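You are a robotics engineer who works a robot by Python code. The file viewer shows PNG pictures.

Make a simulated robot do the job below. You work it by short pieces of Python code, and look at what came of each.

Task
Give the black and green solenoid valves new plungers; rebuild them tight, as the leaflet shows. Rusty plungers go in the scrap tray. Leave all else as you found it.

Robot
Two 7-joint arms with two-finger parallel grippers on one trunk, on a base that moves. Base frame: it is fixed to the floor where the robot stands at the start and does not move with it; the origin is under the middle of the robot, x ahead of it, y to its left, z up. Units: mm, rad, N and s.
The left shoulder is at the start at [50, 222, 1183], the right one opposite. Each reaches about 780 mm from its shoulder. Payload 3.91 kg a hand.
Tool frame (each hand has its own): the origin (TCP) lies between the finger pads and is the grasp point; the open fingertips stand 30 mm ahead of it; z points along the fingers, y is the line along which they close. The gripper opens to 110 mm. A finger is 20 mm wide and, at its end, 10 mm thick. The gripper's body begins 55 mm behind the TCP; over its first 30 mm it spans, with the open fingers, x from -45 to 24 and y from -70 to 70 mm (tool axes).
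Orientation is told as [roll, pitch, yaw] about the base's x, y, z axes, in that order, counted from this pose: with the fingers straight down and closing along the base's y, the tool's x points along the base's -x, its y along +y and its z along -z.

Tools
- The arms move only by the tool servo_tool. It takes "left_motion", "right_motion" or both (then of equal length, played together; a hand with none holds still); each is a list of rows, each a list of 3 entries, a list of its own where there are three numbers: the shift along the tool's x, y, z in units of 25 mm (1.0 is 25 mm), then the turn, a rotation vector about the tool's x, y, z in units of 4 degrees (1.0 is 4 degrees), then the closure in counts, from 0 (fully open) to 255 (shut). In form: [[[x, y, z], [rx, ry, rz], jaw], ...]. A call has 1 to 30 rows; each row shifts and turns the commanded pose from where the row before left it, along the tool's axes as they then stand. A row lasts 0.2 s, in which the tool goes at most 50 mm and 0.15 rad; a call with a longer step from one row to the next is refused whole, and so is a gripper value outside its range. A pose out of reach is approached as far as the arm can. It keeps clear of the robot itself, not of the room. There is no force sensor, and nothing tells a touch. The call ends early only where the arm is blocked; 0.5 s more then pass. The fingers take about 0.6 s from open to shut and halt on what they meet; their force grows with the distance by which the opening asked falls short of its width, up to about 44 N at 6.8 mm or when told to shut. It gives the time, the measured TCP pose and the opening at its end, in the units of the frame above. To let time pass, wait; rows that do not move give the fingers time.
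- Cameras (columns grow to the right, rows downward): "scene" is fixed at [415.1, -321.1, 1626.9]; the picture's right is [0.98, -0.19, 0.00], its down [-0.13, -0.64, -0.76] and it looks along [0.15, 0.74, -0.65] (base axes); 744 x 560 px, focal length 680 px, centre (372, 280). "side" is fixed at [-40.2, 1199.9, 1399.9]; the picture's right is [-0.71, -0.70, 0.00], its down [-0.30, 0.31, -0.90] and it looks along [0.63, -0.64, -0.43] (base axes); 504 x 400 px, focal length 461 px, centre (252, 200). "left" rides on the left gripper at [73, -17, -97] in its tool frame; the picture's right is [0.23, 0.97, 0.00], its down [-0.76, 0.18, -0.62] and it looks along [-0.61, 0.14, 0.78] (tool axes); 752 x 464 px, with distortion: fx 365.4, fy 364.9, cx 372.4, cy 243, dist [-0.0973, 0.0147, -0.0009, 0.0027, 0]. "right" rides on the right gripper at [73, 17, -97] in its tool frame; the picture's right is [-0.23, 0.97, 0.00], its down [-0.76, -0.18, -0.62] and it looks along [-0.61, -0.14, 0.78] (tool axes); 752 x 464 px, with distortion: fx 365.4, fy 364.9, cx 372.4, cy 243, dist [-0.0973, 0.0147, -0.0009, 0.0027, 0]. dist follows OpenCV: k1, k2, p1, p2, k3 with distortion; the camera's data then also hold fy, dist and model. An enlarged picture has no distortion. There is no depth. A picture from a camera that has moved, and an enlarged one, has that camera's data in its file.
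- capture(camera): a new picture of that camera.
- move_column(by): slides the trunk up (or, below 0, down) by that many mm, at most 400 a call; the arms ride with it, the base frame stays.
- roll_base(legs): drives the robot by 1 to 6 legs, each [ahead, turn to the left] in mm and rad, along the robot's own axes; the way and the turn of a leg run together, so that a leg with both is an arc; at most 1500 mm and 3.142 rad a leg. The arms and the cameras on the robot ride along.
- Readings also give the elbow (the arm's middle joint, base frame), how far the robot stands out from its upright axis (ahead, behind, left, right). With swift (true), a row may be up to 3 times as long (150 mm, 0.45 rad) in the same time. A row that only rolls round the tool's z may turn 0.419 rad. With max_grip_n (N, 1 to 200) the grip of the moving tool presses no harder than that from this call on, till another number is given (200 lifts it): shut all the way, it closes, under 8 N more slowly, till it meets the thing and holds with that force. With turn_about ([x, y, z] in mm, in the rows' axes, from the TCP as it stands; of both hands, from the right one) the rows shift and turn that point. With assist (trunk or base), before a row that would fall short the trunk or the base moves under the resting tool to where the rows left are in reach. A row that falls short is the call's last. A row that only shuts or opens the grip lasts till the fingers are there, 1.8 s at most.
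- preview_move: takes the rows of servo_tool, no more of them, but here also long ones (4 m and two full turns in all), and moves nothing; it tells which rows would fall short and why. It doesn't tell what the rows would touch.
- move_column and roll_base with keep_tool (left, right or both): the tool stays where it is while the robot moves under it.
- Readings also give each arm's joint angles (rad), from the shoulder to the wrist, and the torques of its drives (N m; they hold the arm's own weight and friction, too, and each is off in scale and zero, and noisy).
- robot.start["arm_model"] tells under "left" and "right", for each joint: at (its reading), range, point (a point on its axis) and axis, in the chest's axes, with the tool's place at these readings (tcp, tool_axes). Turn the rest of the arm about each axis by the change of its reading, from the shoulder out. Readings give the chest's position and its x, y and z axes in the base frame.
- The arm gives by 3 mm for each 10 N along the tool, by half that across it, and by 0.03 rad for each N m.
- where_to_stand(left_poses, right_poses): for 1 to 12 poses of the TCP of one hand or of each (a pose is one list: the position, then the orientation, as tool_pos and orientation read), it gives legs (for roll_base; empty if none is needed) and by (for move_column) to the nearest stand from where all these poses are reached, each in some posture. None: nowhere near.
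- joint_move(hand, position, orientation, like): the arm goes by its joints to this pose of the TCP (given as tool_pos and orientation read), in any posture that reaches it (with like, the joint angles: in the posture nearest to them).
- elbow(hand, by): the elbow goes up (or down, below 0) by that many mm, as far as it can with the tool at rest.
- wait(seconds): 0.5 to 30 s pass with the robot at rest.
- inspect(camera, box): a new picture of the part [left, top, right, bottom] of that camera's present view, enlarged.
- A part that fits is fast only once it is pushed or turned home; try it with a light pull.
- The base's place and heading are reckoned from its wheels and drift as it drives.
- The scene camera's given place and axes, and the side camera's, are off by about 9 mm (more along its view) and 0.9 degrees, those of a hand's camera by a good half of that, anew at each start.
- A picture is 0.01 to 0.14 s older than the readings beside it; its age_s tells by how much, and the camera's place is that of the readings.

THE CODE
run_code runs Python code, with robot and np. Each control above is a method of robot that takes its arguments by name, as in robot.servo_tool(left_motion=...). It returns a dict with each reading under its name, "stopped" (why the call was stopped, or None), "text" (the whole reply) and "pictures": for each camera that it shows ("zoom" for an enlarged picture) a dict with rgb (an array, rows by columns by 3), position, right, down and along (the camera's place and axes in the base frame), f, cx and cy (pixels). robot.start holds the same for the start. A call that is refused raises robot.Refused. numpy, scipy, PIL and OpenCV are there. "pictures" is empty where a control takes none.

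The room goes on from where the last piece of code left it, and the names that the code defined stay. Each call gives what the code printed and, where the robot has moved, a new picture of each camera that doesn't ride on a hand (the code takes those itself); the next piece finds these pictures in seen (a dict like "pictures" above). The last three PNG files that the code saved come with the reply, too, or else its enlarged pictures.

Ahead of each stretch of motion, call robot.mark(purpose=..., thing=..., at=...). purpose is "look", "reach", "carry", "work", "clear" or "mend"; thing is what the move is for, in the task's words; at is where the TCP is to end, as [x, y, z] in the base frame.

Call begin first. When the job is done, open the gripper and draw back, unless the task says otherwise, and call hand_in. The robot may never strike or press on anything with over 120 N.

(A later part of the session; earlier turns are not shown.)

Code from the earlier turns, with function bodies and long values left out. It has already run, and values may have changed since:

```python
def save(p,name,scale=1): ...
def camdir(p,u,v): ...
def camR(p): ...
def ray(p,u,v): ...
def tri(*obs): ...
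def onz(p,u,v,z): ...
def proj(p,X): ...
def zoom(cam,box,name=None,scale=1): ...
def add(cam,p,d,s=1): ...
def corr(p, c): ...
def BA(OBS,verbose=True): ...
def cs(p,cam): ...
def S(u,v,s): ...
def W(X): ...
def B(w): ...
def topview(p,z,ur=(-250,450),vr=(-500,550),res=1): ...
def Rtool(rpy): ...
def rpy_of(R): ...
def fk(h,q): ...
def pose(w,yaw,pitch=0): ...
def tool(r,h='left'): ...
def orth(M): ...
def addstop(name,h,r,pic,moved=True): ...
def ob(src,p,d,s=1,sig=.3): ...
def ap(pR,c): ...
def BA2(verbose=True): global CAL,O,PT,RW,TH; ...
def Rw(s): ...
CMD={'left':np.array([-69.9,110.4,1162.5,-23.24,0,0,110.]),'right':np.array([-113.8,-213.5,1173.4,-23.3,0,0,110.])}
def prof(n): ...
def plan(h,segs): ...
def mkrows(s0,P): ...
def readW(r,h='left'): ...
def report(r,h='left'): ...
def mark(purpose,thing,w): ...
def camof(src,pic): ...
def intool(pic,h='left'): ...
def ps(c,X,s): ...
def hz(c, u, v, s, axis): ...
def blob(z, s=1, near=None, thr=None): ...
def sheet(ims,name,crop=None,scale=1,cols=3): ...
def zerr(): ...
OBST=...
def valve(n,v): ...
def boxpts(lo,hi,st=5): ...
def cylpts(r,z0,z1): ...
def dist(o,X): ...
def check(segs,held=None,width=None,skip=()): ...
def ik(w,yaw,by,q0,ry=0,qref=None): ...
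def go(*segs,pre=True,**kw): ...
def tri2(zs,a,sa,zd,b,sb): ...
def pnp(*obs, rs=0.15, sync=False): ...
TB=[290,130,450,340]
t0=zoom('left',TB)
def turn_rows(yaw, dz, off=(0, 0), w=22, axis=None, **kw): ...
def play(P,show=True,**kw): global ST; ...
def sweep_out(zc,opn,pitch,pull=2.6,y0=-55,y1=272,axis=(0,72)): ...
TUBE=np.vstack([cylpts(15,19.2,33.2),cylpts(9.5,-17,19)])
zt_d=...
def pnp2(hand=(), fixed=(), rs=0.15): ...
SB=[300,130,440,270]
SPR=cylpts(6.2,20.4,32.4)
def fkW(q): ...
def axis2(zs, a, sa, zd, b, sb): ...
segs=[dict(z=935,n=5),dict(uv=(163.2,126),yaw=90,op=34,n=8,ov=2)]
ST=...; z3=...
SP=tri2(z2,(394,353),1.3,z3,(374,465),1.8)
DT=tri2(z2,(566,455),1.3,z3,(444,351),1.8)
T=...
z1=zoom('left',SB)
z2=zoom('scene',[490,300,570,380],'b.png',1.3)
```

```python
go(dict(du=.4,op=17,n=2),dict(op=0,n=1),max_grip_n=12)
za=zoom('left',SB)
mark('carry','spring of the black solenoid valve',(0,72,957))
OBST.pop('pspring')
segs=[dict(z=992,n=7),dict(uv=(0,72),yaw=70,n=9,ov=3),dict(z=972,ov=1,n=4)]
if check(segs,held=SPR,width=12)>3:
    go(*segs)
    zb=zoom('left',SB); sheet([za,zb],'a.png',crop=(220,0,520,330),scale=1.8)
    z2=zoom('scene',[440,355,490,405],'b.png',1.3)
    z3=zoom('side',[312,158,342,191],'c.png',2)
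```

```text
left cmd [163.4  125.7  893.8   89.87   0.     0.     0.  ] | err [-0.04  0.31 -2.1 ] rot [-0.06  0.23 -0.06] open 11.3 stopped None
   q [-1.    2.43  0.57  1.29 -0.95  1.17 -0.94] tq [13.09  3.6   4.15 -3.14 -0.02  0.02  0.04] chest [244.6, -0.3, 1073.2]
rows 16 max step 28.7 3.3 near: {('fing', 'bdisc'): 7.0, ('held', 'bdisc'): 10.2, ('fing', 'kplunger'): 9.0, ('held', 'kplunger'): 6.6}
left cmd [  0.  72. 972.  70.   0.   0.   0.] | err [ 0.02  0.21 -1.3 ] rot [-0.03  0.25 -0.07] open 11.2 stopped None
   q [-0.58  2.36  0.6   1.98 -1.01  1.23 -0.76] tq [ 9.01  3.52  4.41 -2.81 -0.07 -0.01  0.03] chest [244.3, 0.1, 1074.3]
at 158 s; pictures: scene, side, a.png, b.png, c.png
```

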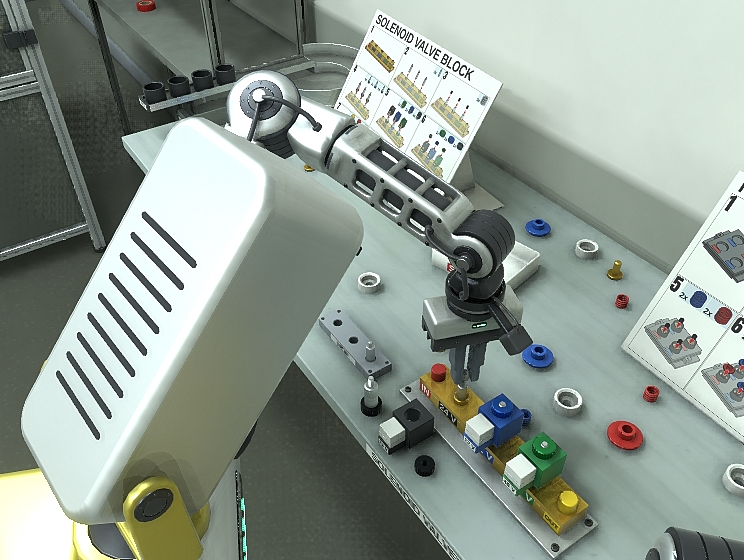

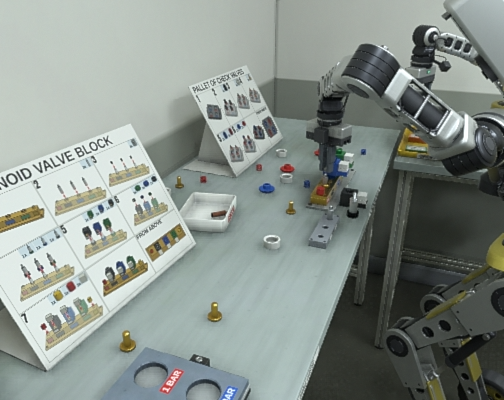

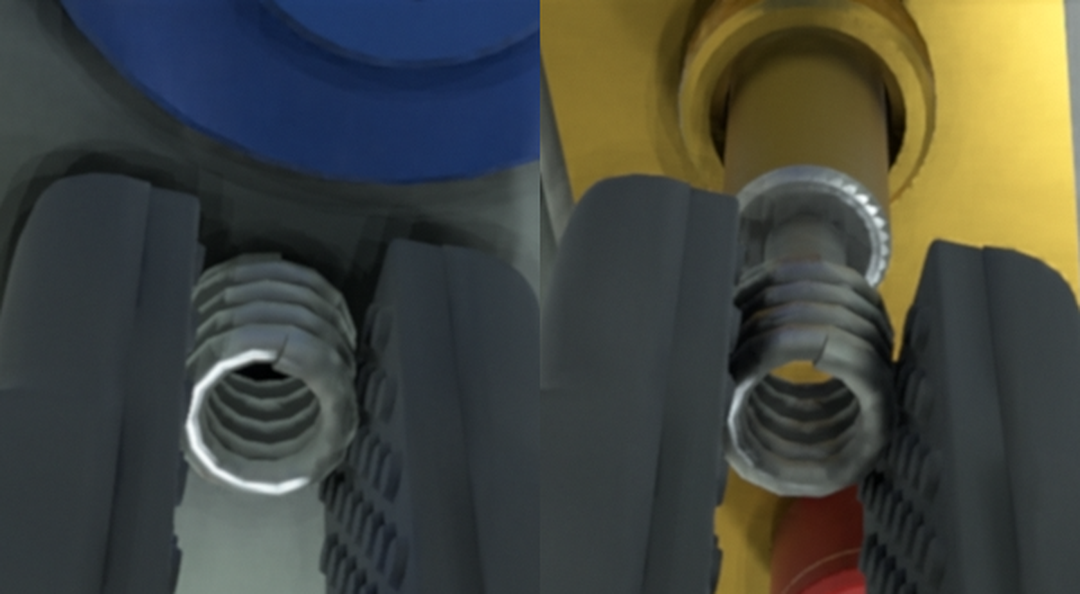

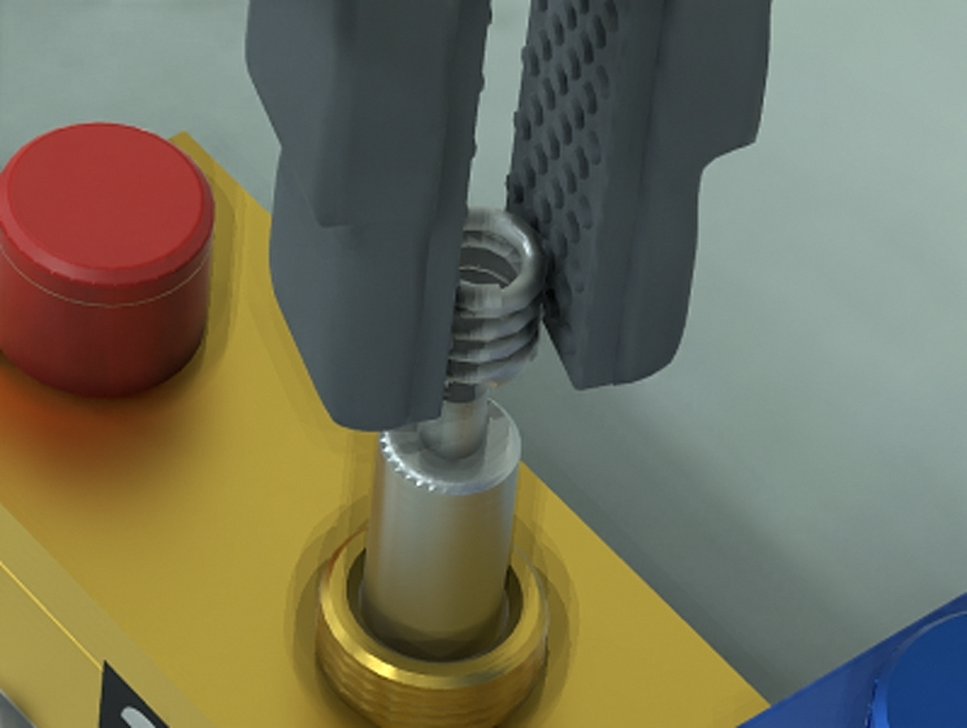

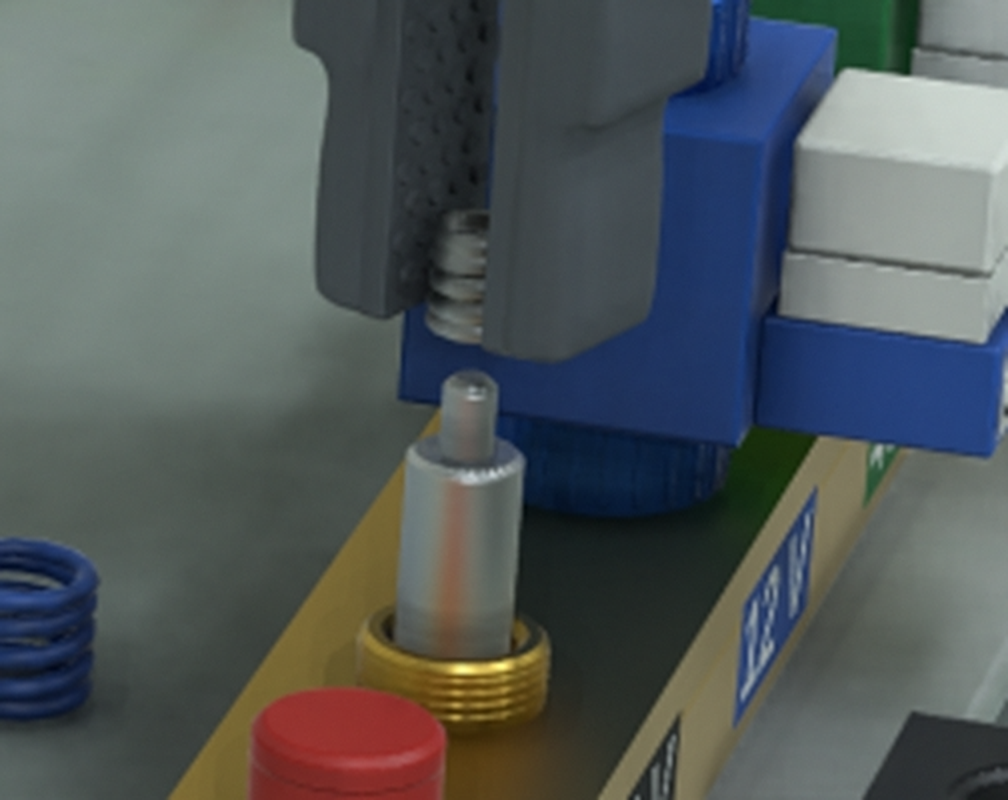

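```python
pin=axis2(z2,[(421,420),(488,424)],1.3,z3,[(442,415),(497,418)],2)
sp=axis2(z2,[(411,258),(545,268)],1.3,z3,[(425,315),(537,318)],2)
print(pin,sp,sp-pin)
c=intool(zb); u_,v_=220+(809-540)/1.8,426/1.8; print('spring top in tool',onz(c,u_,v_,20.6))
T=pnp2([(zb,1,{(pin[0],pin[1],925.0):(220+(812-540)/1.8,240/1.8)})],[('scene',z2,1.3,{(1,-1):(580,390),(1,1):(441,417)}),('side',z3,2,{(-1,-1):(386,319),(-1,1):(482,351)})])
print((T[:3]+Rw(T)@onz(c,u_,v_,20.6)))
```

```text
[-0.06 71.67] [-0.35 70.8 ] [-0.3  -0.87]
spring top in tool [-0.4   0.48 20.6 ]
true [  0.11  71.08 971.03  69.96   0.21   0.09] off [ 0.11 -0.92 -0.97 -0.04  0.21  0.09] res [0.36 0.35 0.06 0.68 0.76]
[ -0.29  71.62 950.43]
at 158 s; pictures: none, as the robot has not moved
```

```python
go(dict(du=.2,dv=.5,dz=-3,n=2),dict(dz=-5,n=3))
zb2=zoom('left',SB); sheet([zb,zb2],'a.png',crop=(220,0,520,330),scale=1.8)
z2=zoom('scene',[440,355,490,405],'b.png',1.3)
z3=zoom('side',[312,158,342,191],'c.png',2)
```

```text
left cmd [  0.2  72.5 964.   70.    0.    0.    0. ] | err [-1.14  0.01 -2.  ] rot [ 0.08  0.22 -0.07] open 11.2 stopped None
   q [-0.59  2.35  0.59  1.98 -1.02  1.21 -0.75] tq [ 8.98  4.38  4.38 -2.69 -0.07 -0.06  0.04] chest [244.3, 0.2, 1074.3]
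at 159 s; pictures: scene, side, a.png, b.png, c.png
```

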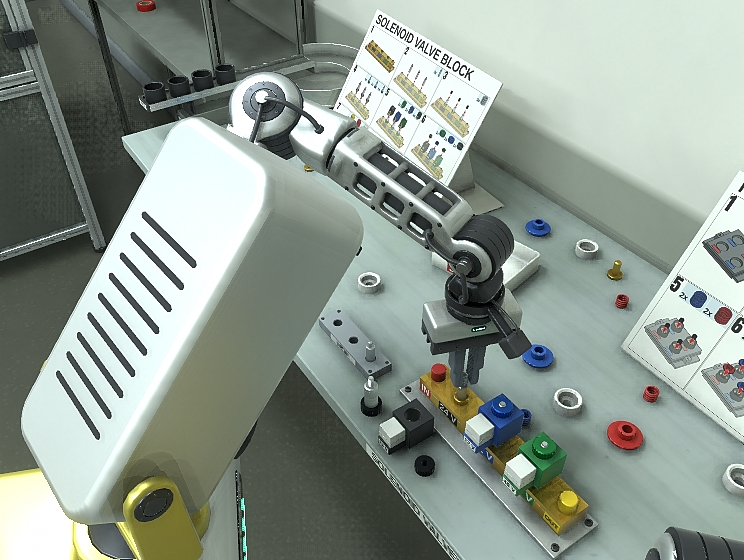

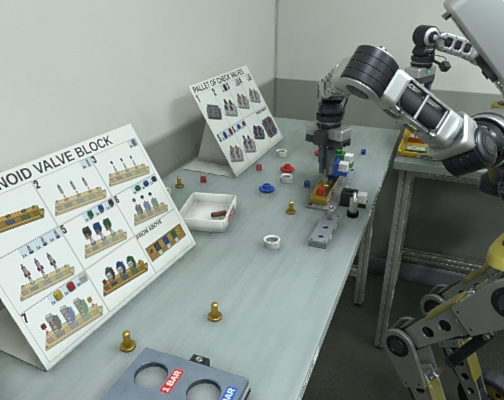

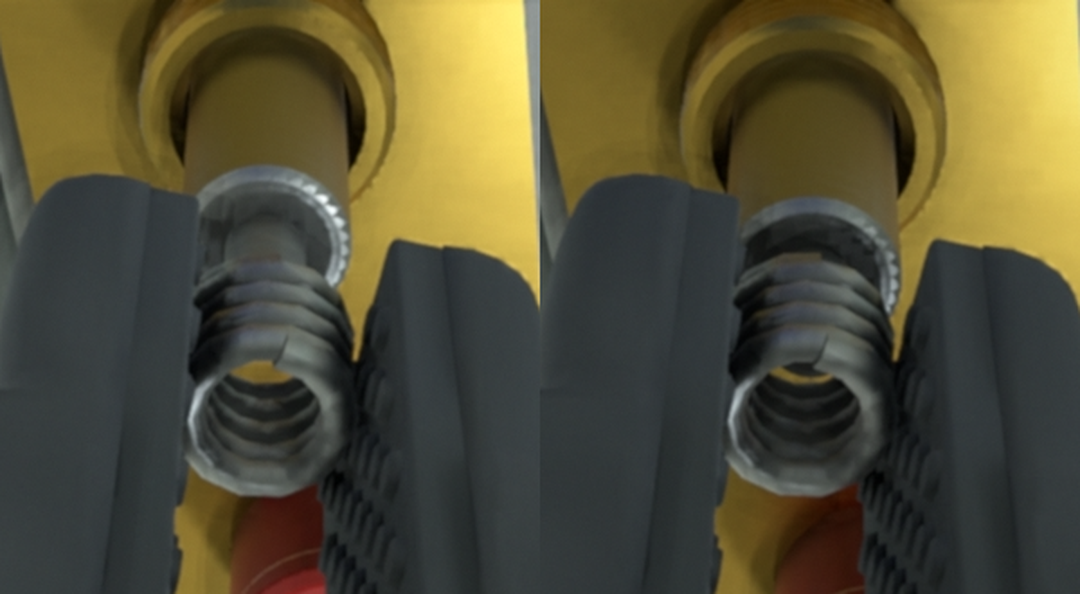

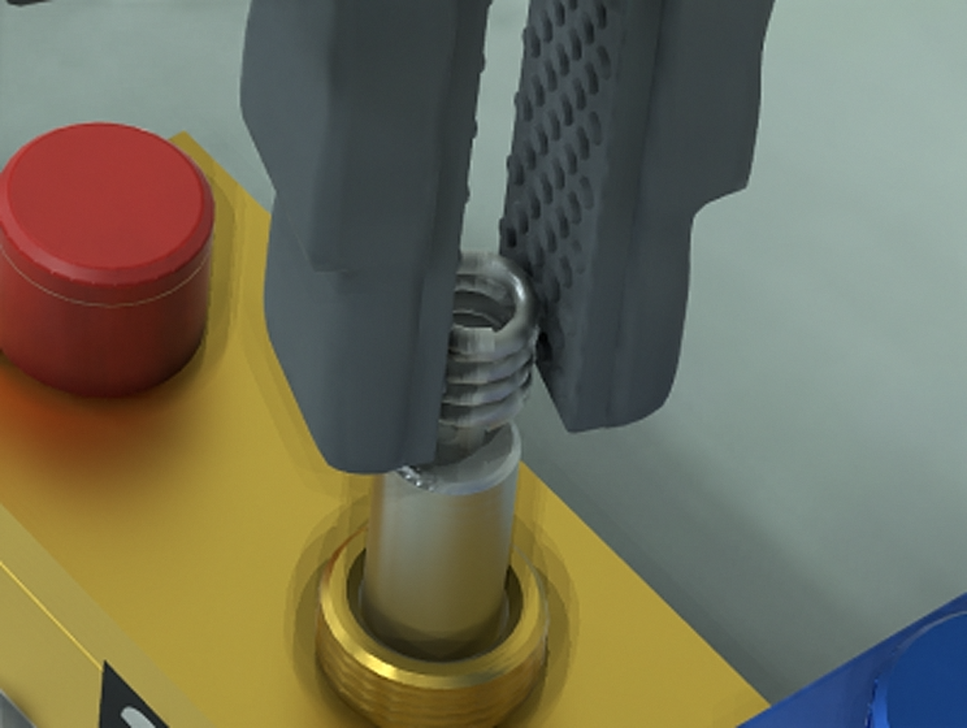

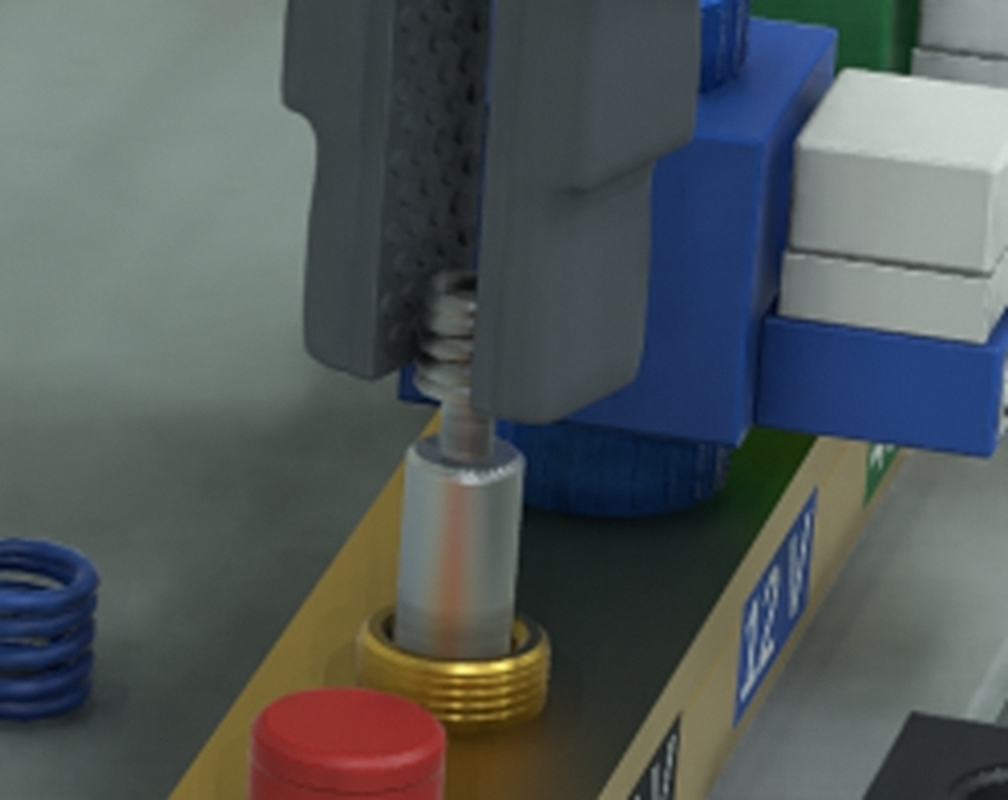

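```python
go(dict(dz=-6.8,n=4)); print(zerr())
zb3=zoom('left',SB); sheet([zb2,zb3],'a.png',crop=(220,0,520,330),scale=1.8)
z2=zoom('scene',[440,355,490,405],'b.png',1.3)
z3=zoom('side',[312,158,342,191],'c.png',2)
```

```text
left cmd [  0.2  72.5 957.2  70.    0.    0.    0. ] | err [ 0.7   1.51 -1.8 ] rot [ 0.08  0.22 -0.07] open 11.2 stopped None
   q [-0.6   2.35  0.59  1.99 -1.03  1.19 -0.75] tq [ 9.82  3.49  4.34 -2.65 -0.02  0.11 -0.01] chest [244.3, 0.1, 1074.3]
(np.float64(-1.8000000000000682), np.float64(109.0202359738214))
at 160 s; pictures: scene, side, a.png, b.png, c.png
```

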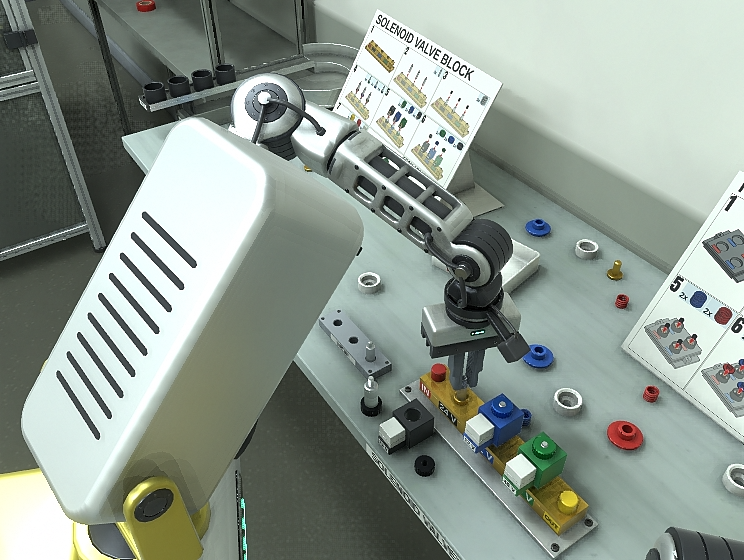

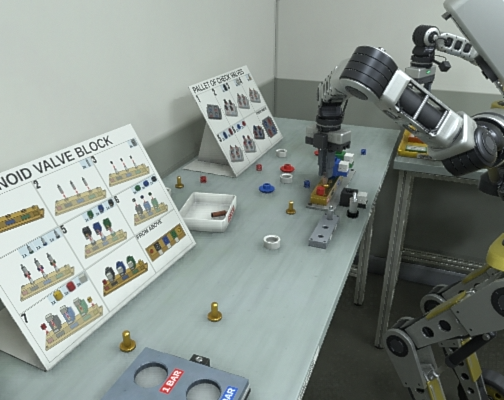

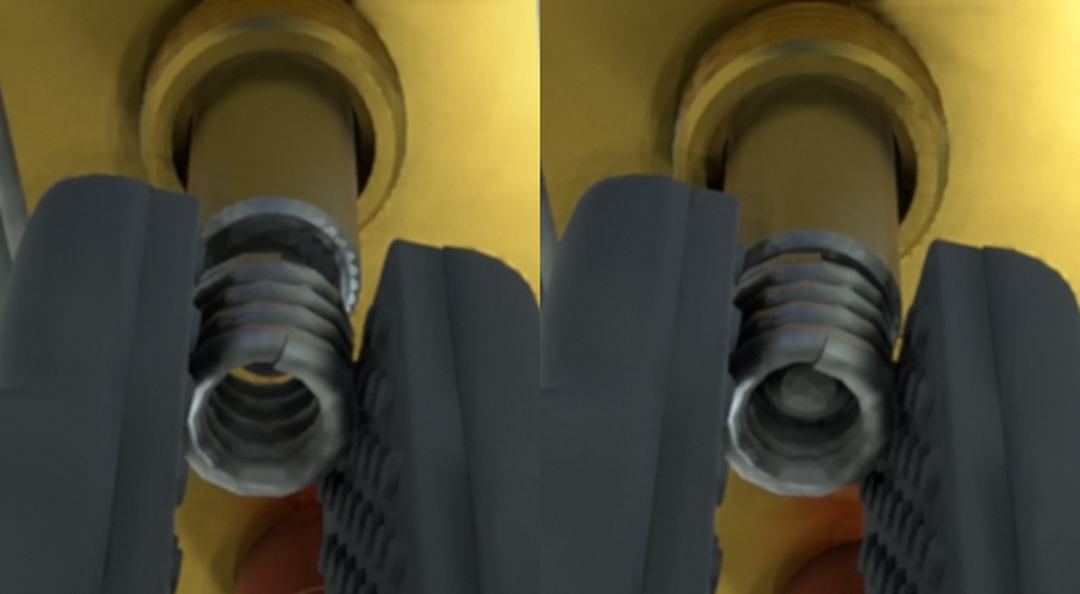

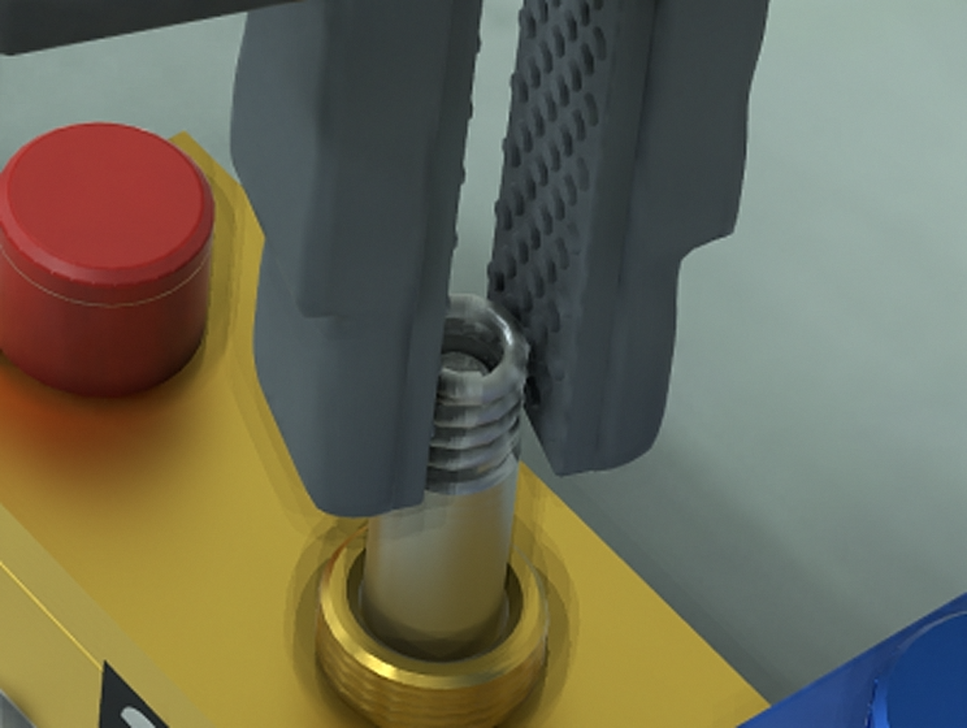

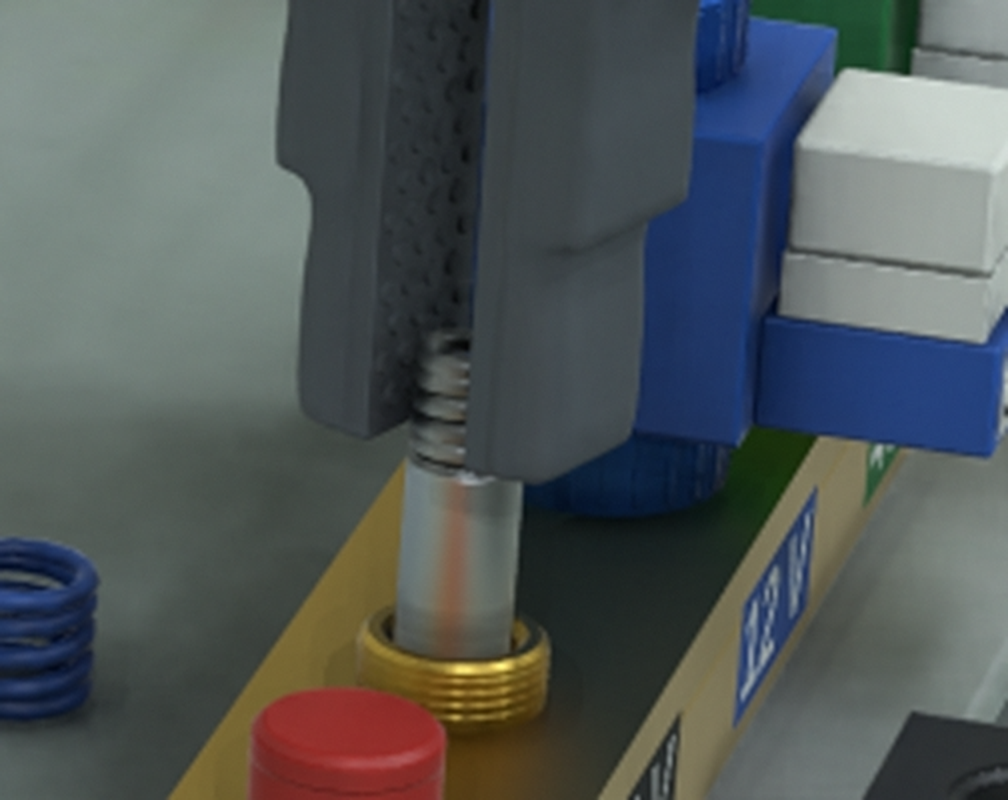

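```python
BY=-110
def zerr():
    p,R=readW(ST); pf,_,_=fk('left',ST['left_joint angles'])
    return round(float(p[2]-CMD['left'][2]),2), round(float(pf[2]+1183.4+BY-CMD['left'][2]),2)
mark('clear','spring of the black solenoid valve',(0,72,985))
go(dict(op=26,n=1),show=False)
OBST['kplunger']=('c',(0,72),6.5,937)
Xt=onz(camof('side',zt_d),0,0,0)
mark('reach','tube of the black solenoid valve',(-94.3,151.7,894))
segs=[dict(z=985,n=4),dict(uv=(-94.3,151.7),op=44,n=10,ov=1),dict(yaw=140,n=12,ov=10),dict(z=962,ov=3,n=4)]
if check(segs+[dict(z=894,n=8)])>2:
    go(*segs)
    z1=zoom('left',[270,40,470,270],'a.png',1.4)
    z2=zoom('scene',[335,340,495,440],'b.png',1.5)
    z3=zoom('side',[315,165,375,230],'c.png',2)
```

```text
rows 24 max step 17.6 7.8 near: {('fing', 'kplunger'): 6.6, ('fing', 'pcollar'): 7.1}
left cmd [-94.3 151.7 962.  140.    0.    0.   44. ] | err [-0.64 -0.36 -1.7 ] rot [ 0.11 -0.32  0.35] open 43.1 stopped None
   q [-0.    2.18  0.13  2.42 -1.06  1.2   0.5 ] tq [ 4.66  5.87  3.42 -2.48 -0.12 -0.04 -0.03] chest [244.6, -0.3, 1073.5]
at 164 s; pictures: scene, side, a.png, b.png, c.png
```

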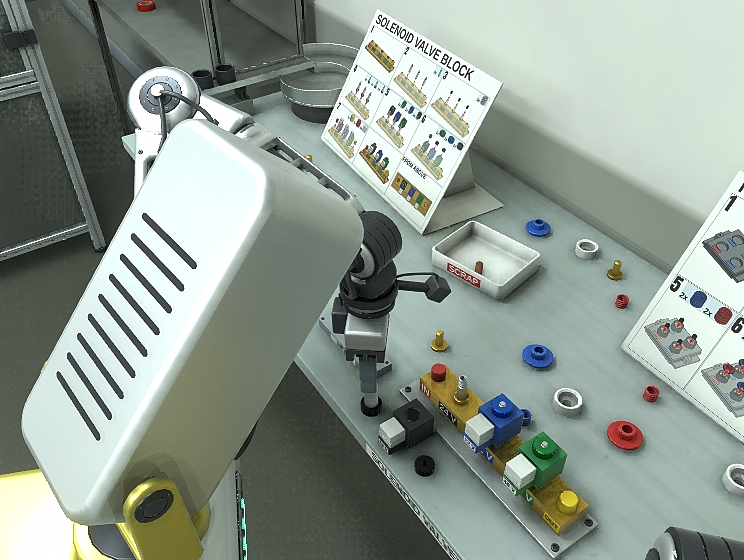

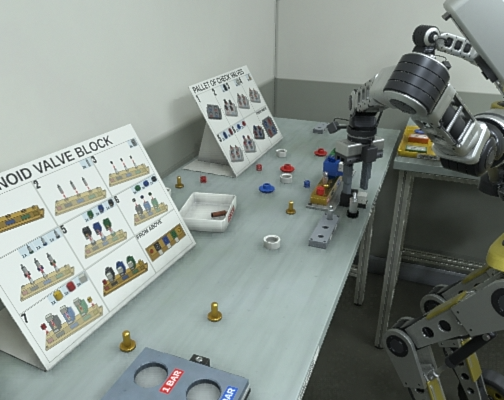

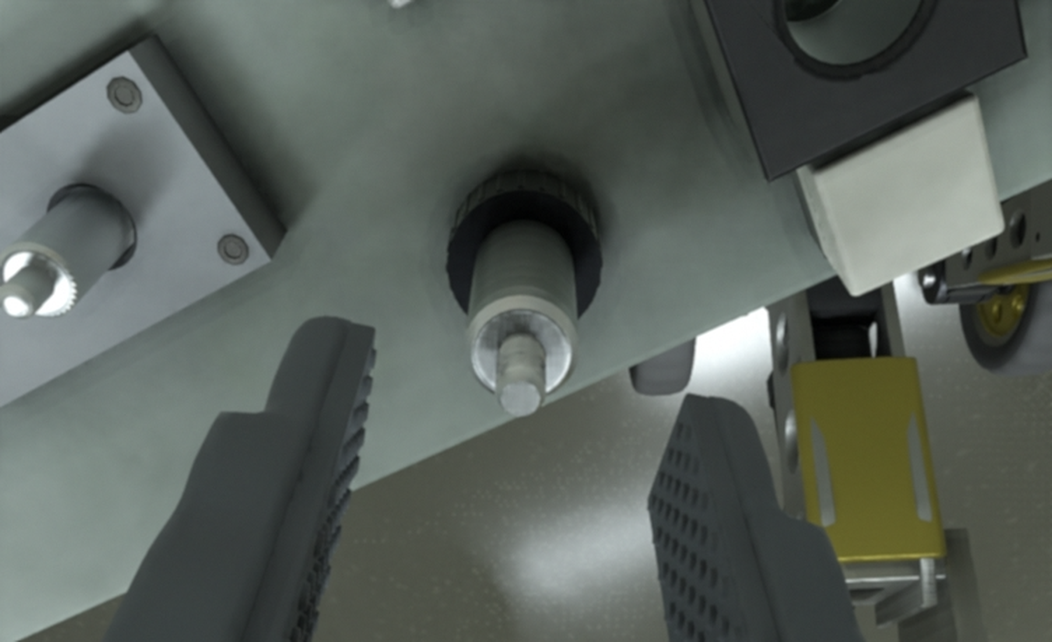

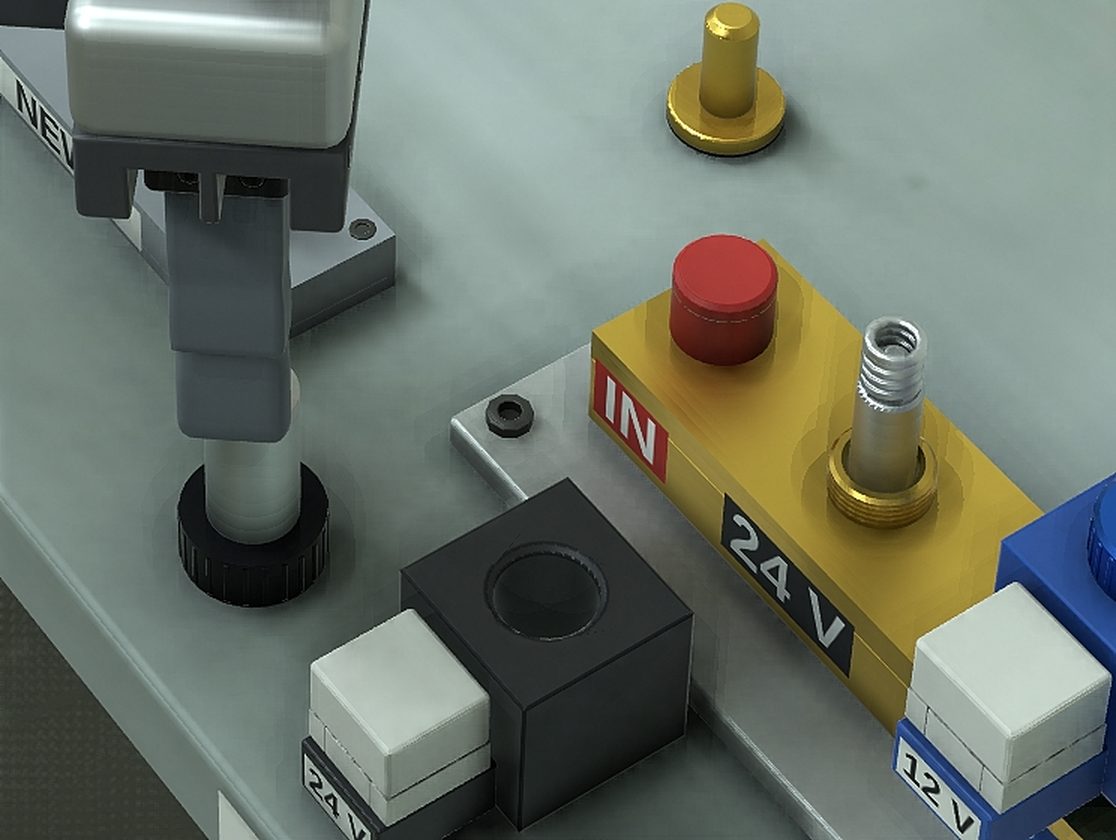

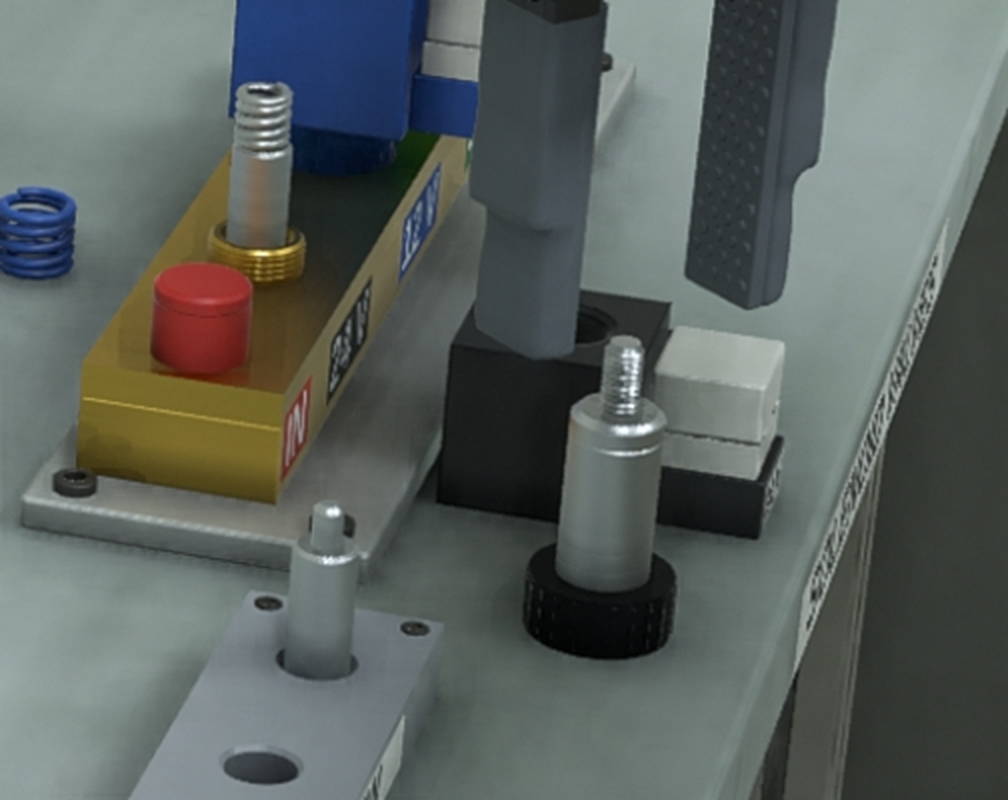

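```python
tri2(z2,(895,339),1.5,z3,(265,92),2)
ta=axis2(z2,[(178,520),(330,520)],1.5,z3,[(524,598),(676,604)],2); zt_=hz(camof('side',z3),625,342,2,ta)[0]; print(ta,zt_)
T=pnp2([(z1,1.4,{(ta[0],ta[1],zt_):(520,400),'r1':(233,249),'r2':(124,94),'n1':(15,306)})],[('side',z3,2,{(1,1):(685,274),(-1,1):(750,310)})])
OFF=T[:3]-CMD['left'][:3]
go(dict(uv=ta-OFF[:2],n=3),dict(z=894-OFF[2],n=8,ov=2))
z1=zoom('left',TB); sheet([t0,z1],'a.png',crop=(200,0,550,464),scale=1.5)
```

```text
tri [  0.34  72.83 936.69] [0.1 0.1]
[-94.08 150.73] 925.116538672416
true [-94.35 150.6  961.59 140.34  -0.39   0.14] off [-0.05 -1.1  -0.41  0.34 -0.39  0.14] res [0.26 0.22 0.19 0.15 0.33 0.46]
left cmd [-94.03 151.83 894.41 140.     0.     0.    44.  ] | err [-1.55  0.54 -1.61] rot [ 0.02 -0.24  0.29] open 43.1 stopped None
   q [-0.24  2.18  0.07  2.46 -1.32  1.    0.63] tq [ 5.18  6.26  3.51 -1.28 -0.12 -0.04  0.07] chest [244.6, -0.3, 1073.5]
at 166 s; pictures: scene, side, a.png
```

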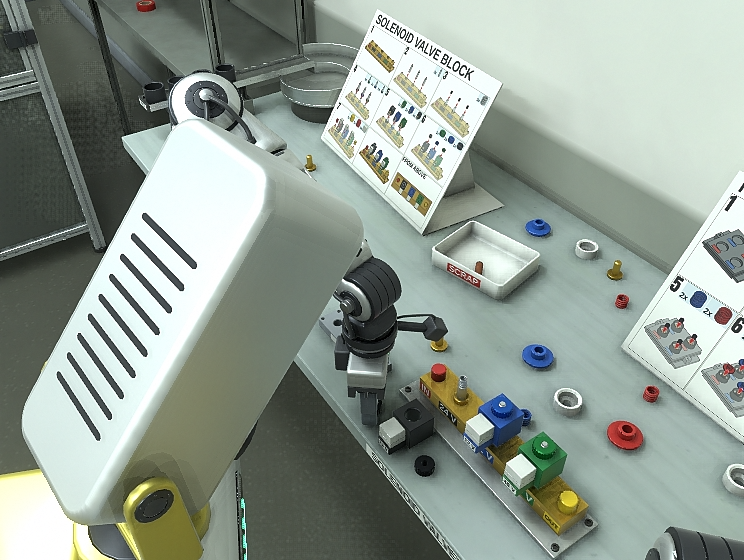

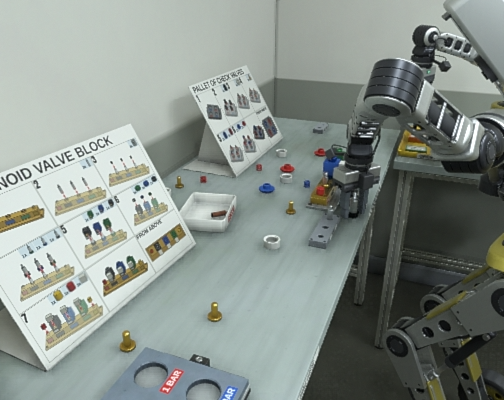

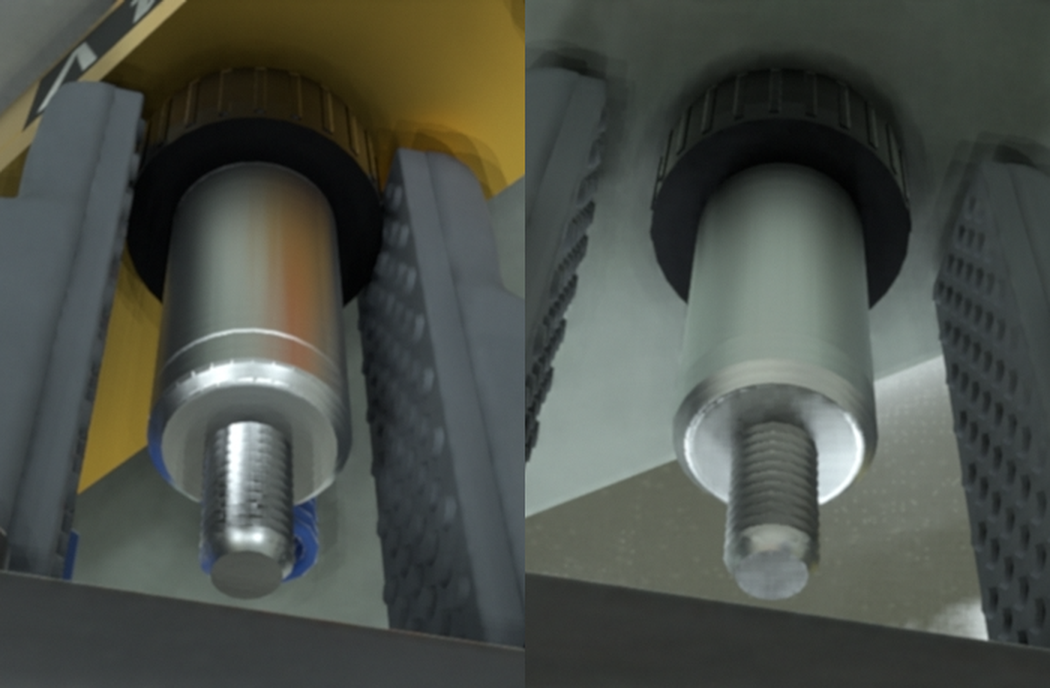

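```python
go(dict(op=0,n=1),max_grip_n=200)
za=zoom('left',TB)
for n in('ptube','pcollar'): OBST.pop(n)
mark('carry','tube of the black solenoid valve',(0,72,932))
segs=[dict(z=990,n=8),dict(yaw=272,n=19,ov=6),dict(uv=(0,72),n=11,ov=15),dict(z=975,ov=4,n=4)]
if check(segs,held=TUBE,width=30)>3:
    go(*segs)
    zb=zoom('left',[290,90,450,340]); sheet([za,zb],'a.png',crop=(200,0,550,464),scale=1.5)
    z2=zoom('scene',[435,345,495,410],'b.png',1.3)
    z3=zoom('side',[310,145,346,191],'c.png',2)
```

```text
left cmd [-94.03 151.83 894.41 140.     0.     0.     0.  ] | err [-1.59  0.45 -1.71] rot [ 0.02 -0.24  0.29] open 29.2 stopped None
   q [-0.24  2.18  0.07  2.46 -1.32  1.    0.63] tq [ 5.75  5.96  3.61 -1.4  -0.09 -0.04  0.04] chest [244.6, -0.3, 1073.5]
rows 21 max step 19.1 8.2 near: {('held', 'kplunger'): 9.8, ('fing', 'kplunger'): 11.8}
left cmd [  0.  72. 975. 272.   0.   0.   0.] | err [ 0.01  0.43 -0.1 ] rot [ 0.16  0.35 -0.03] open 29.2 stopped None
   q [-0.51  2.42  0.52  1.97 -0.94  1.18  2.72] tq [ 8.83  4.49  4.29 -3.1  -0.09 -0.03  0.04] chest [244.6, -0.3, 1073.3]
at 171 s; pictures: scene, side, a.png, b.png, c.png
```

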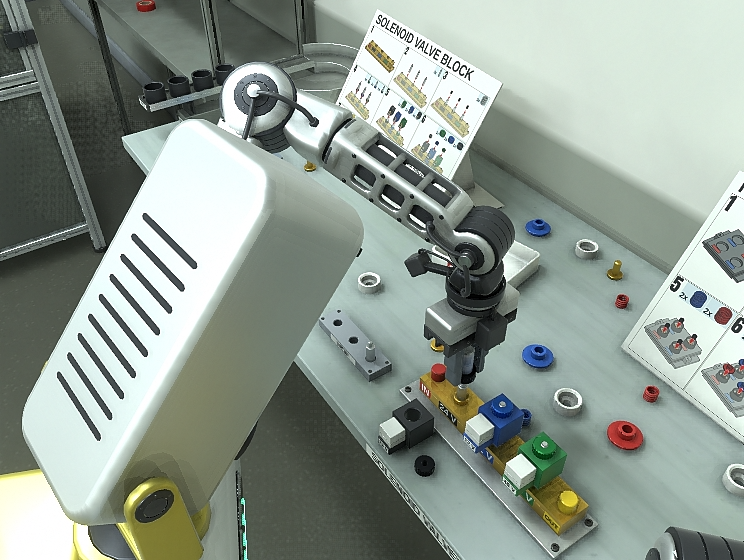

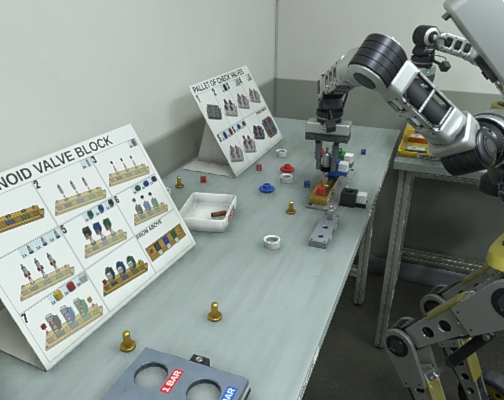

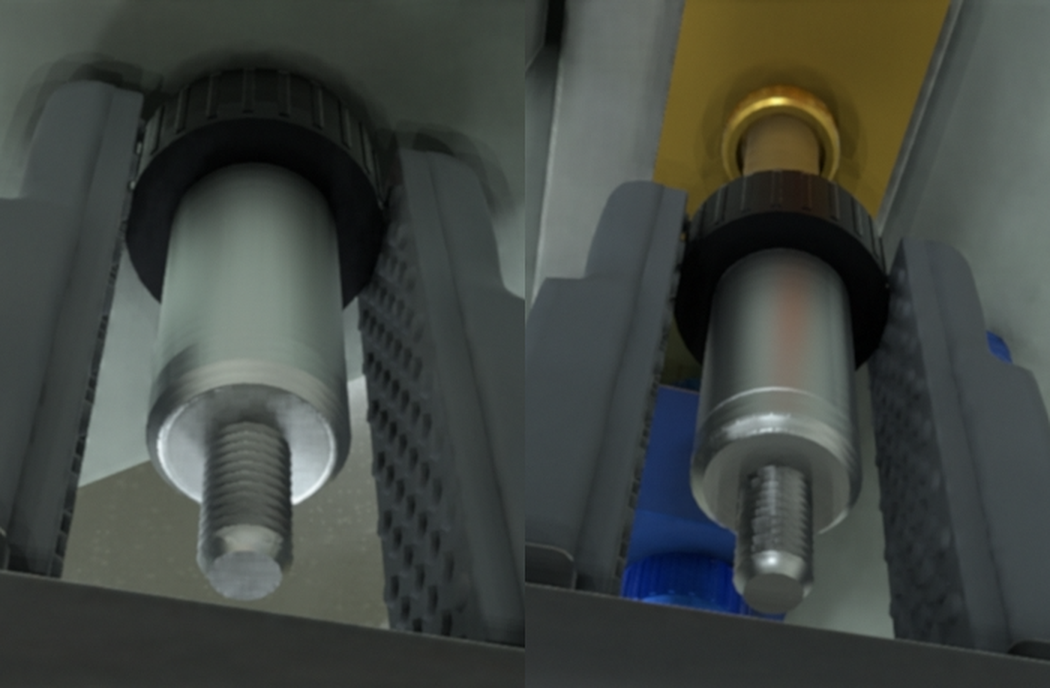

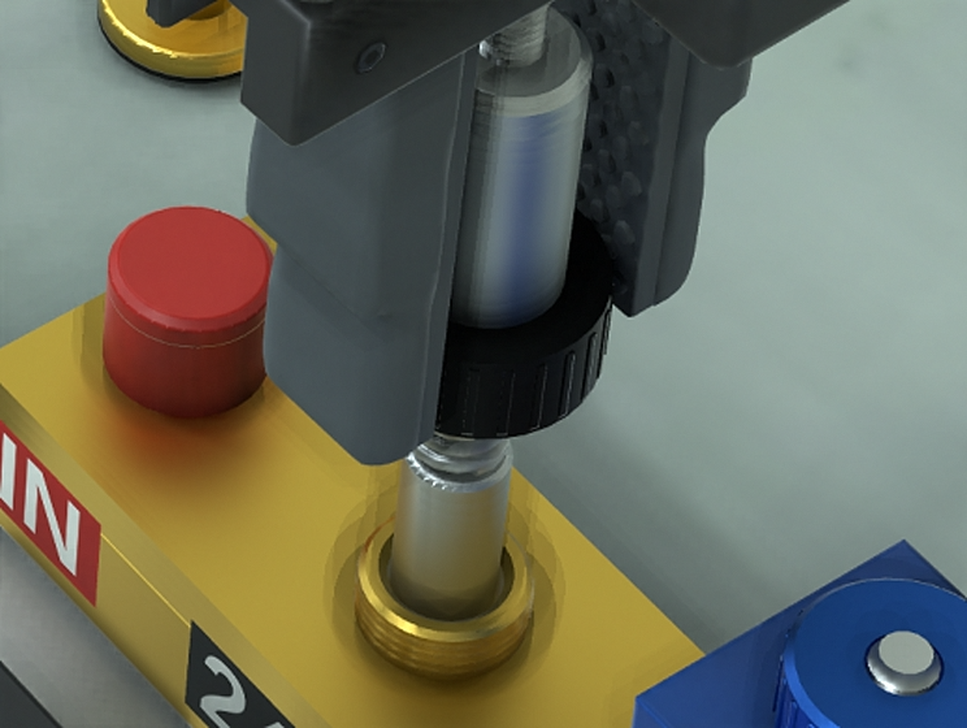

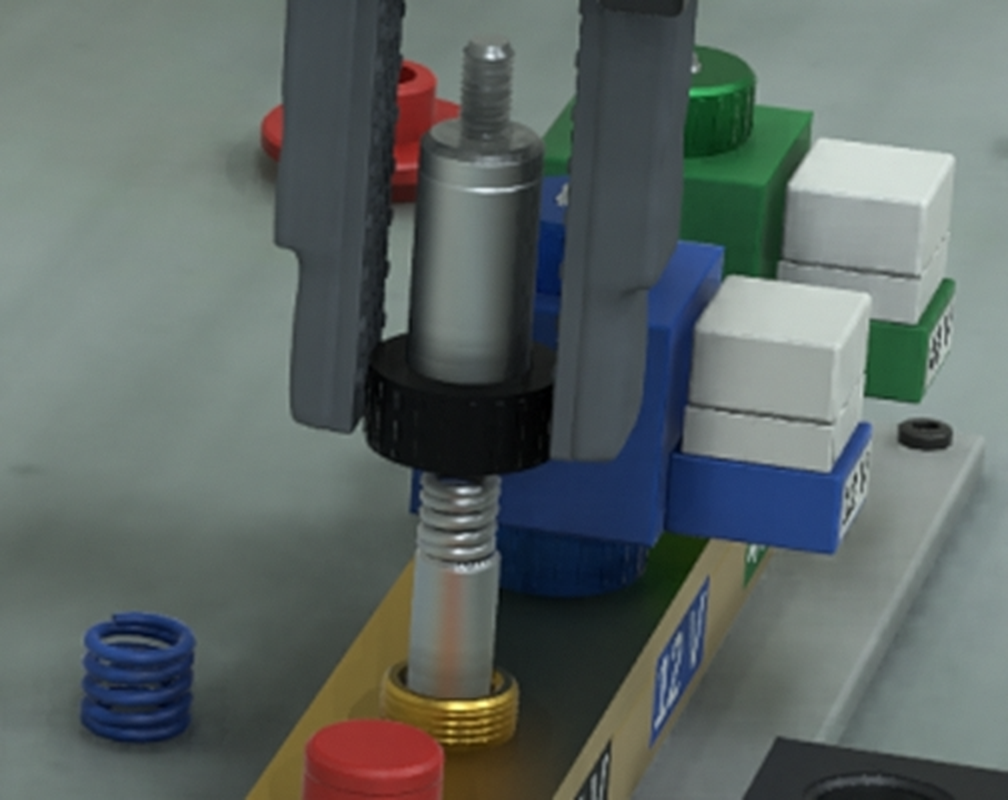

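```python
def edgeline(cam,pic,sc,px,rad=0):
    # rad>0: px is a right-hand edge of a cylinder of that radius; rad<0: a left-hand edge
    o,d=ray(camof(cam,pic),*S(*px,sc)); d=d[:2]/np.linalg.norm(d[:2]); n=np.array([-d[1],d[0]]); return n,n@o[:2]+rad
def axl(*L): return np.linalg.lstsq(np.array([l[0] for l in L]),np.array([l[1] for l in L]),rcond=None)[0]
E=edgeline
lo=axl(E('scene',z2,1.3,(568,262),9.4),E('side',z3,2,(410,340),-9.4),E('side',z3,2,(532,345),9.4))
hi=axl(E('scene',z2,1.3,(589,90),9.4),E('side',z3,2,(420,170),-9.4),E('side',z3,2,(542,175),9.4))
pl_=axl(E('scene',z2,1.3,(510,500),6.5),E('scene',z2,1.3,(397,500),-6.5),E('side',z3,2,(414,590),-6.5),E('side',z3,2,(498,595),6.5))
bo=axl(E('scene',z2,1.3,(535,595),10.6),E('scene',z2,1.3,(356,590),-10.6),E('side',z3,2,(381,700),-10.6),E('side',z3,2,(519,705),10.6))
print('tube lo',lo,'hi',hi,'plunger',pl_,'boss',bo)
print([ (E('scene',z2,1.3,(510,500))[1]-E('scene',z2,1.3,(397,500))[1])])
print('stud z',hz(camof('side',z3),489,42,2,hi), 'in hand',onz(intool(za),200+245/1.5,573/1.5,-31.7))
```

```text
tube lo [ 0.55 71.75] hi [ 0.78 72.16] plunger [ 0.08 71.87] boss [-0.06 71.26]
[np.float64(-12.152469580768859)]
stud z (np.float64(1007.1231295150874), np.float64(0.17558675114546166)) in hand [  0.04  -0.03 -31.7 ]
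at 171 s; pictures: none, as the robot has not moved
```

```python
DB=[310,145,346,191]
go(dict(du=-.5,dz=-6,n=2),dict(z=954,n=5,ov=1)); print(zerr()); sA=zoom('side',DB); hA=zoom('left',TB)
if np.mean(zerr())<1.5:
    go(dict(z=938.5,n=5)); print(zerr())
sB=zoom('side',DB); hB=zoom('left',TB)
sheet([sA,sB],'a.png',crop=(120,40,340,400),scale=2.4)
sheet([za,hA,hB],'b.png',crop=(230,0,520,464),scale=1.3)
z2=zoom('scene',[435,350,495,415],'c.png',1.3)
```

```text
left cmd [ -0.5  72.  954.  272.    0.    0.    0. ] | err [ 0.16 -0.4  -2.2 ] rot [0.05 0.23 0.31] open 29.2 stopped None
   q [-0.56  2.41  0.51  2.   -0.99  1.13  2.75] tq [ 9.3   4.32  4.31 -3.11 -0.08  0.03  0.04] chest [244.6, -0.3, 1073.7]
(-2.2, -1.81)
left cmd [ -0.5  72.  938.5 272.    0.    0.    0. ] | err [ 0.53  1.51 -2.5 ] rot [0.05 0.23 0.43] open 29.2 stopped None
   q [-0.59  2.42  0.49  2.01 -1.01  1.08  2.77] tq [ 9.25  4.13  4.34 -3.13 -0.05  0.01  0.  ] chest [244.6, -0.3, 1073.7]
(-2.5, -1.77)
at 174 s; pictures: scene, side, a.png, b.png, c.png
```

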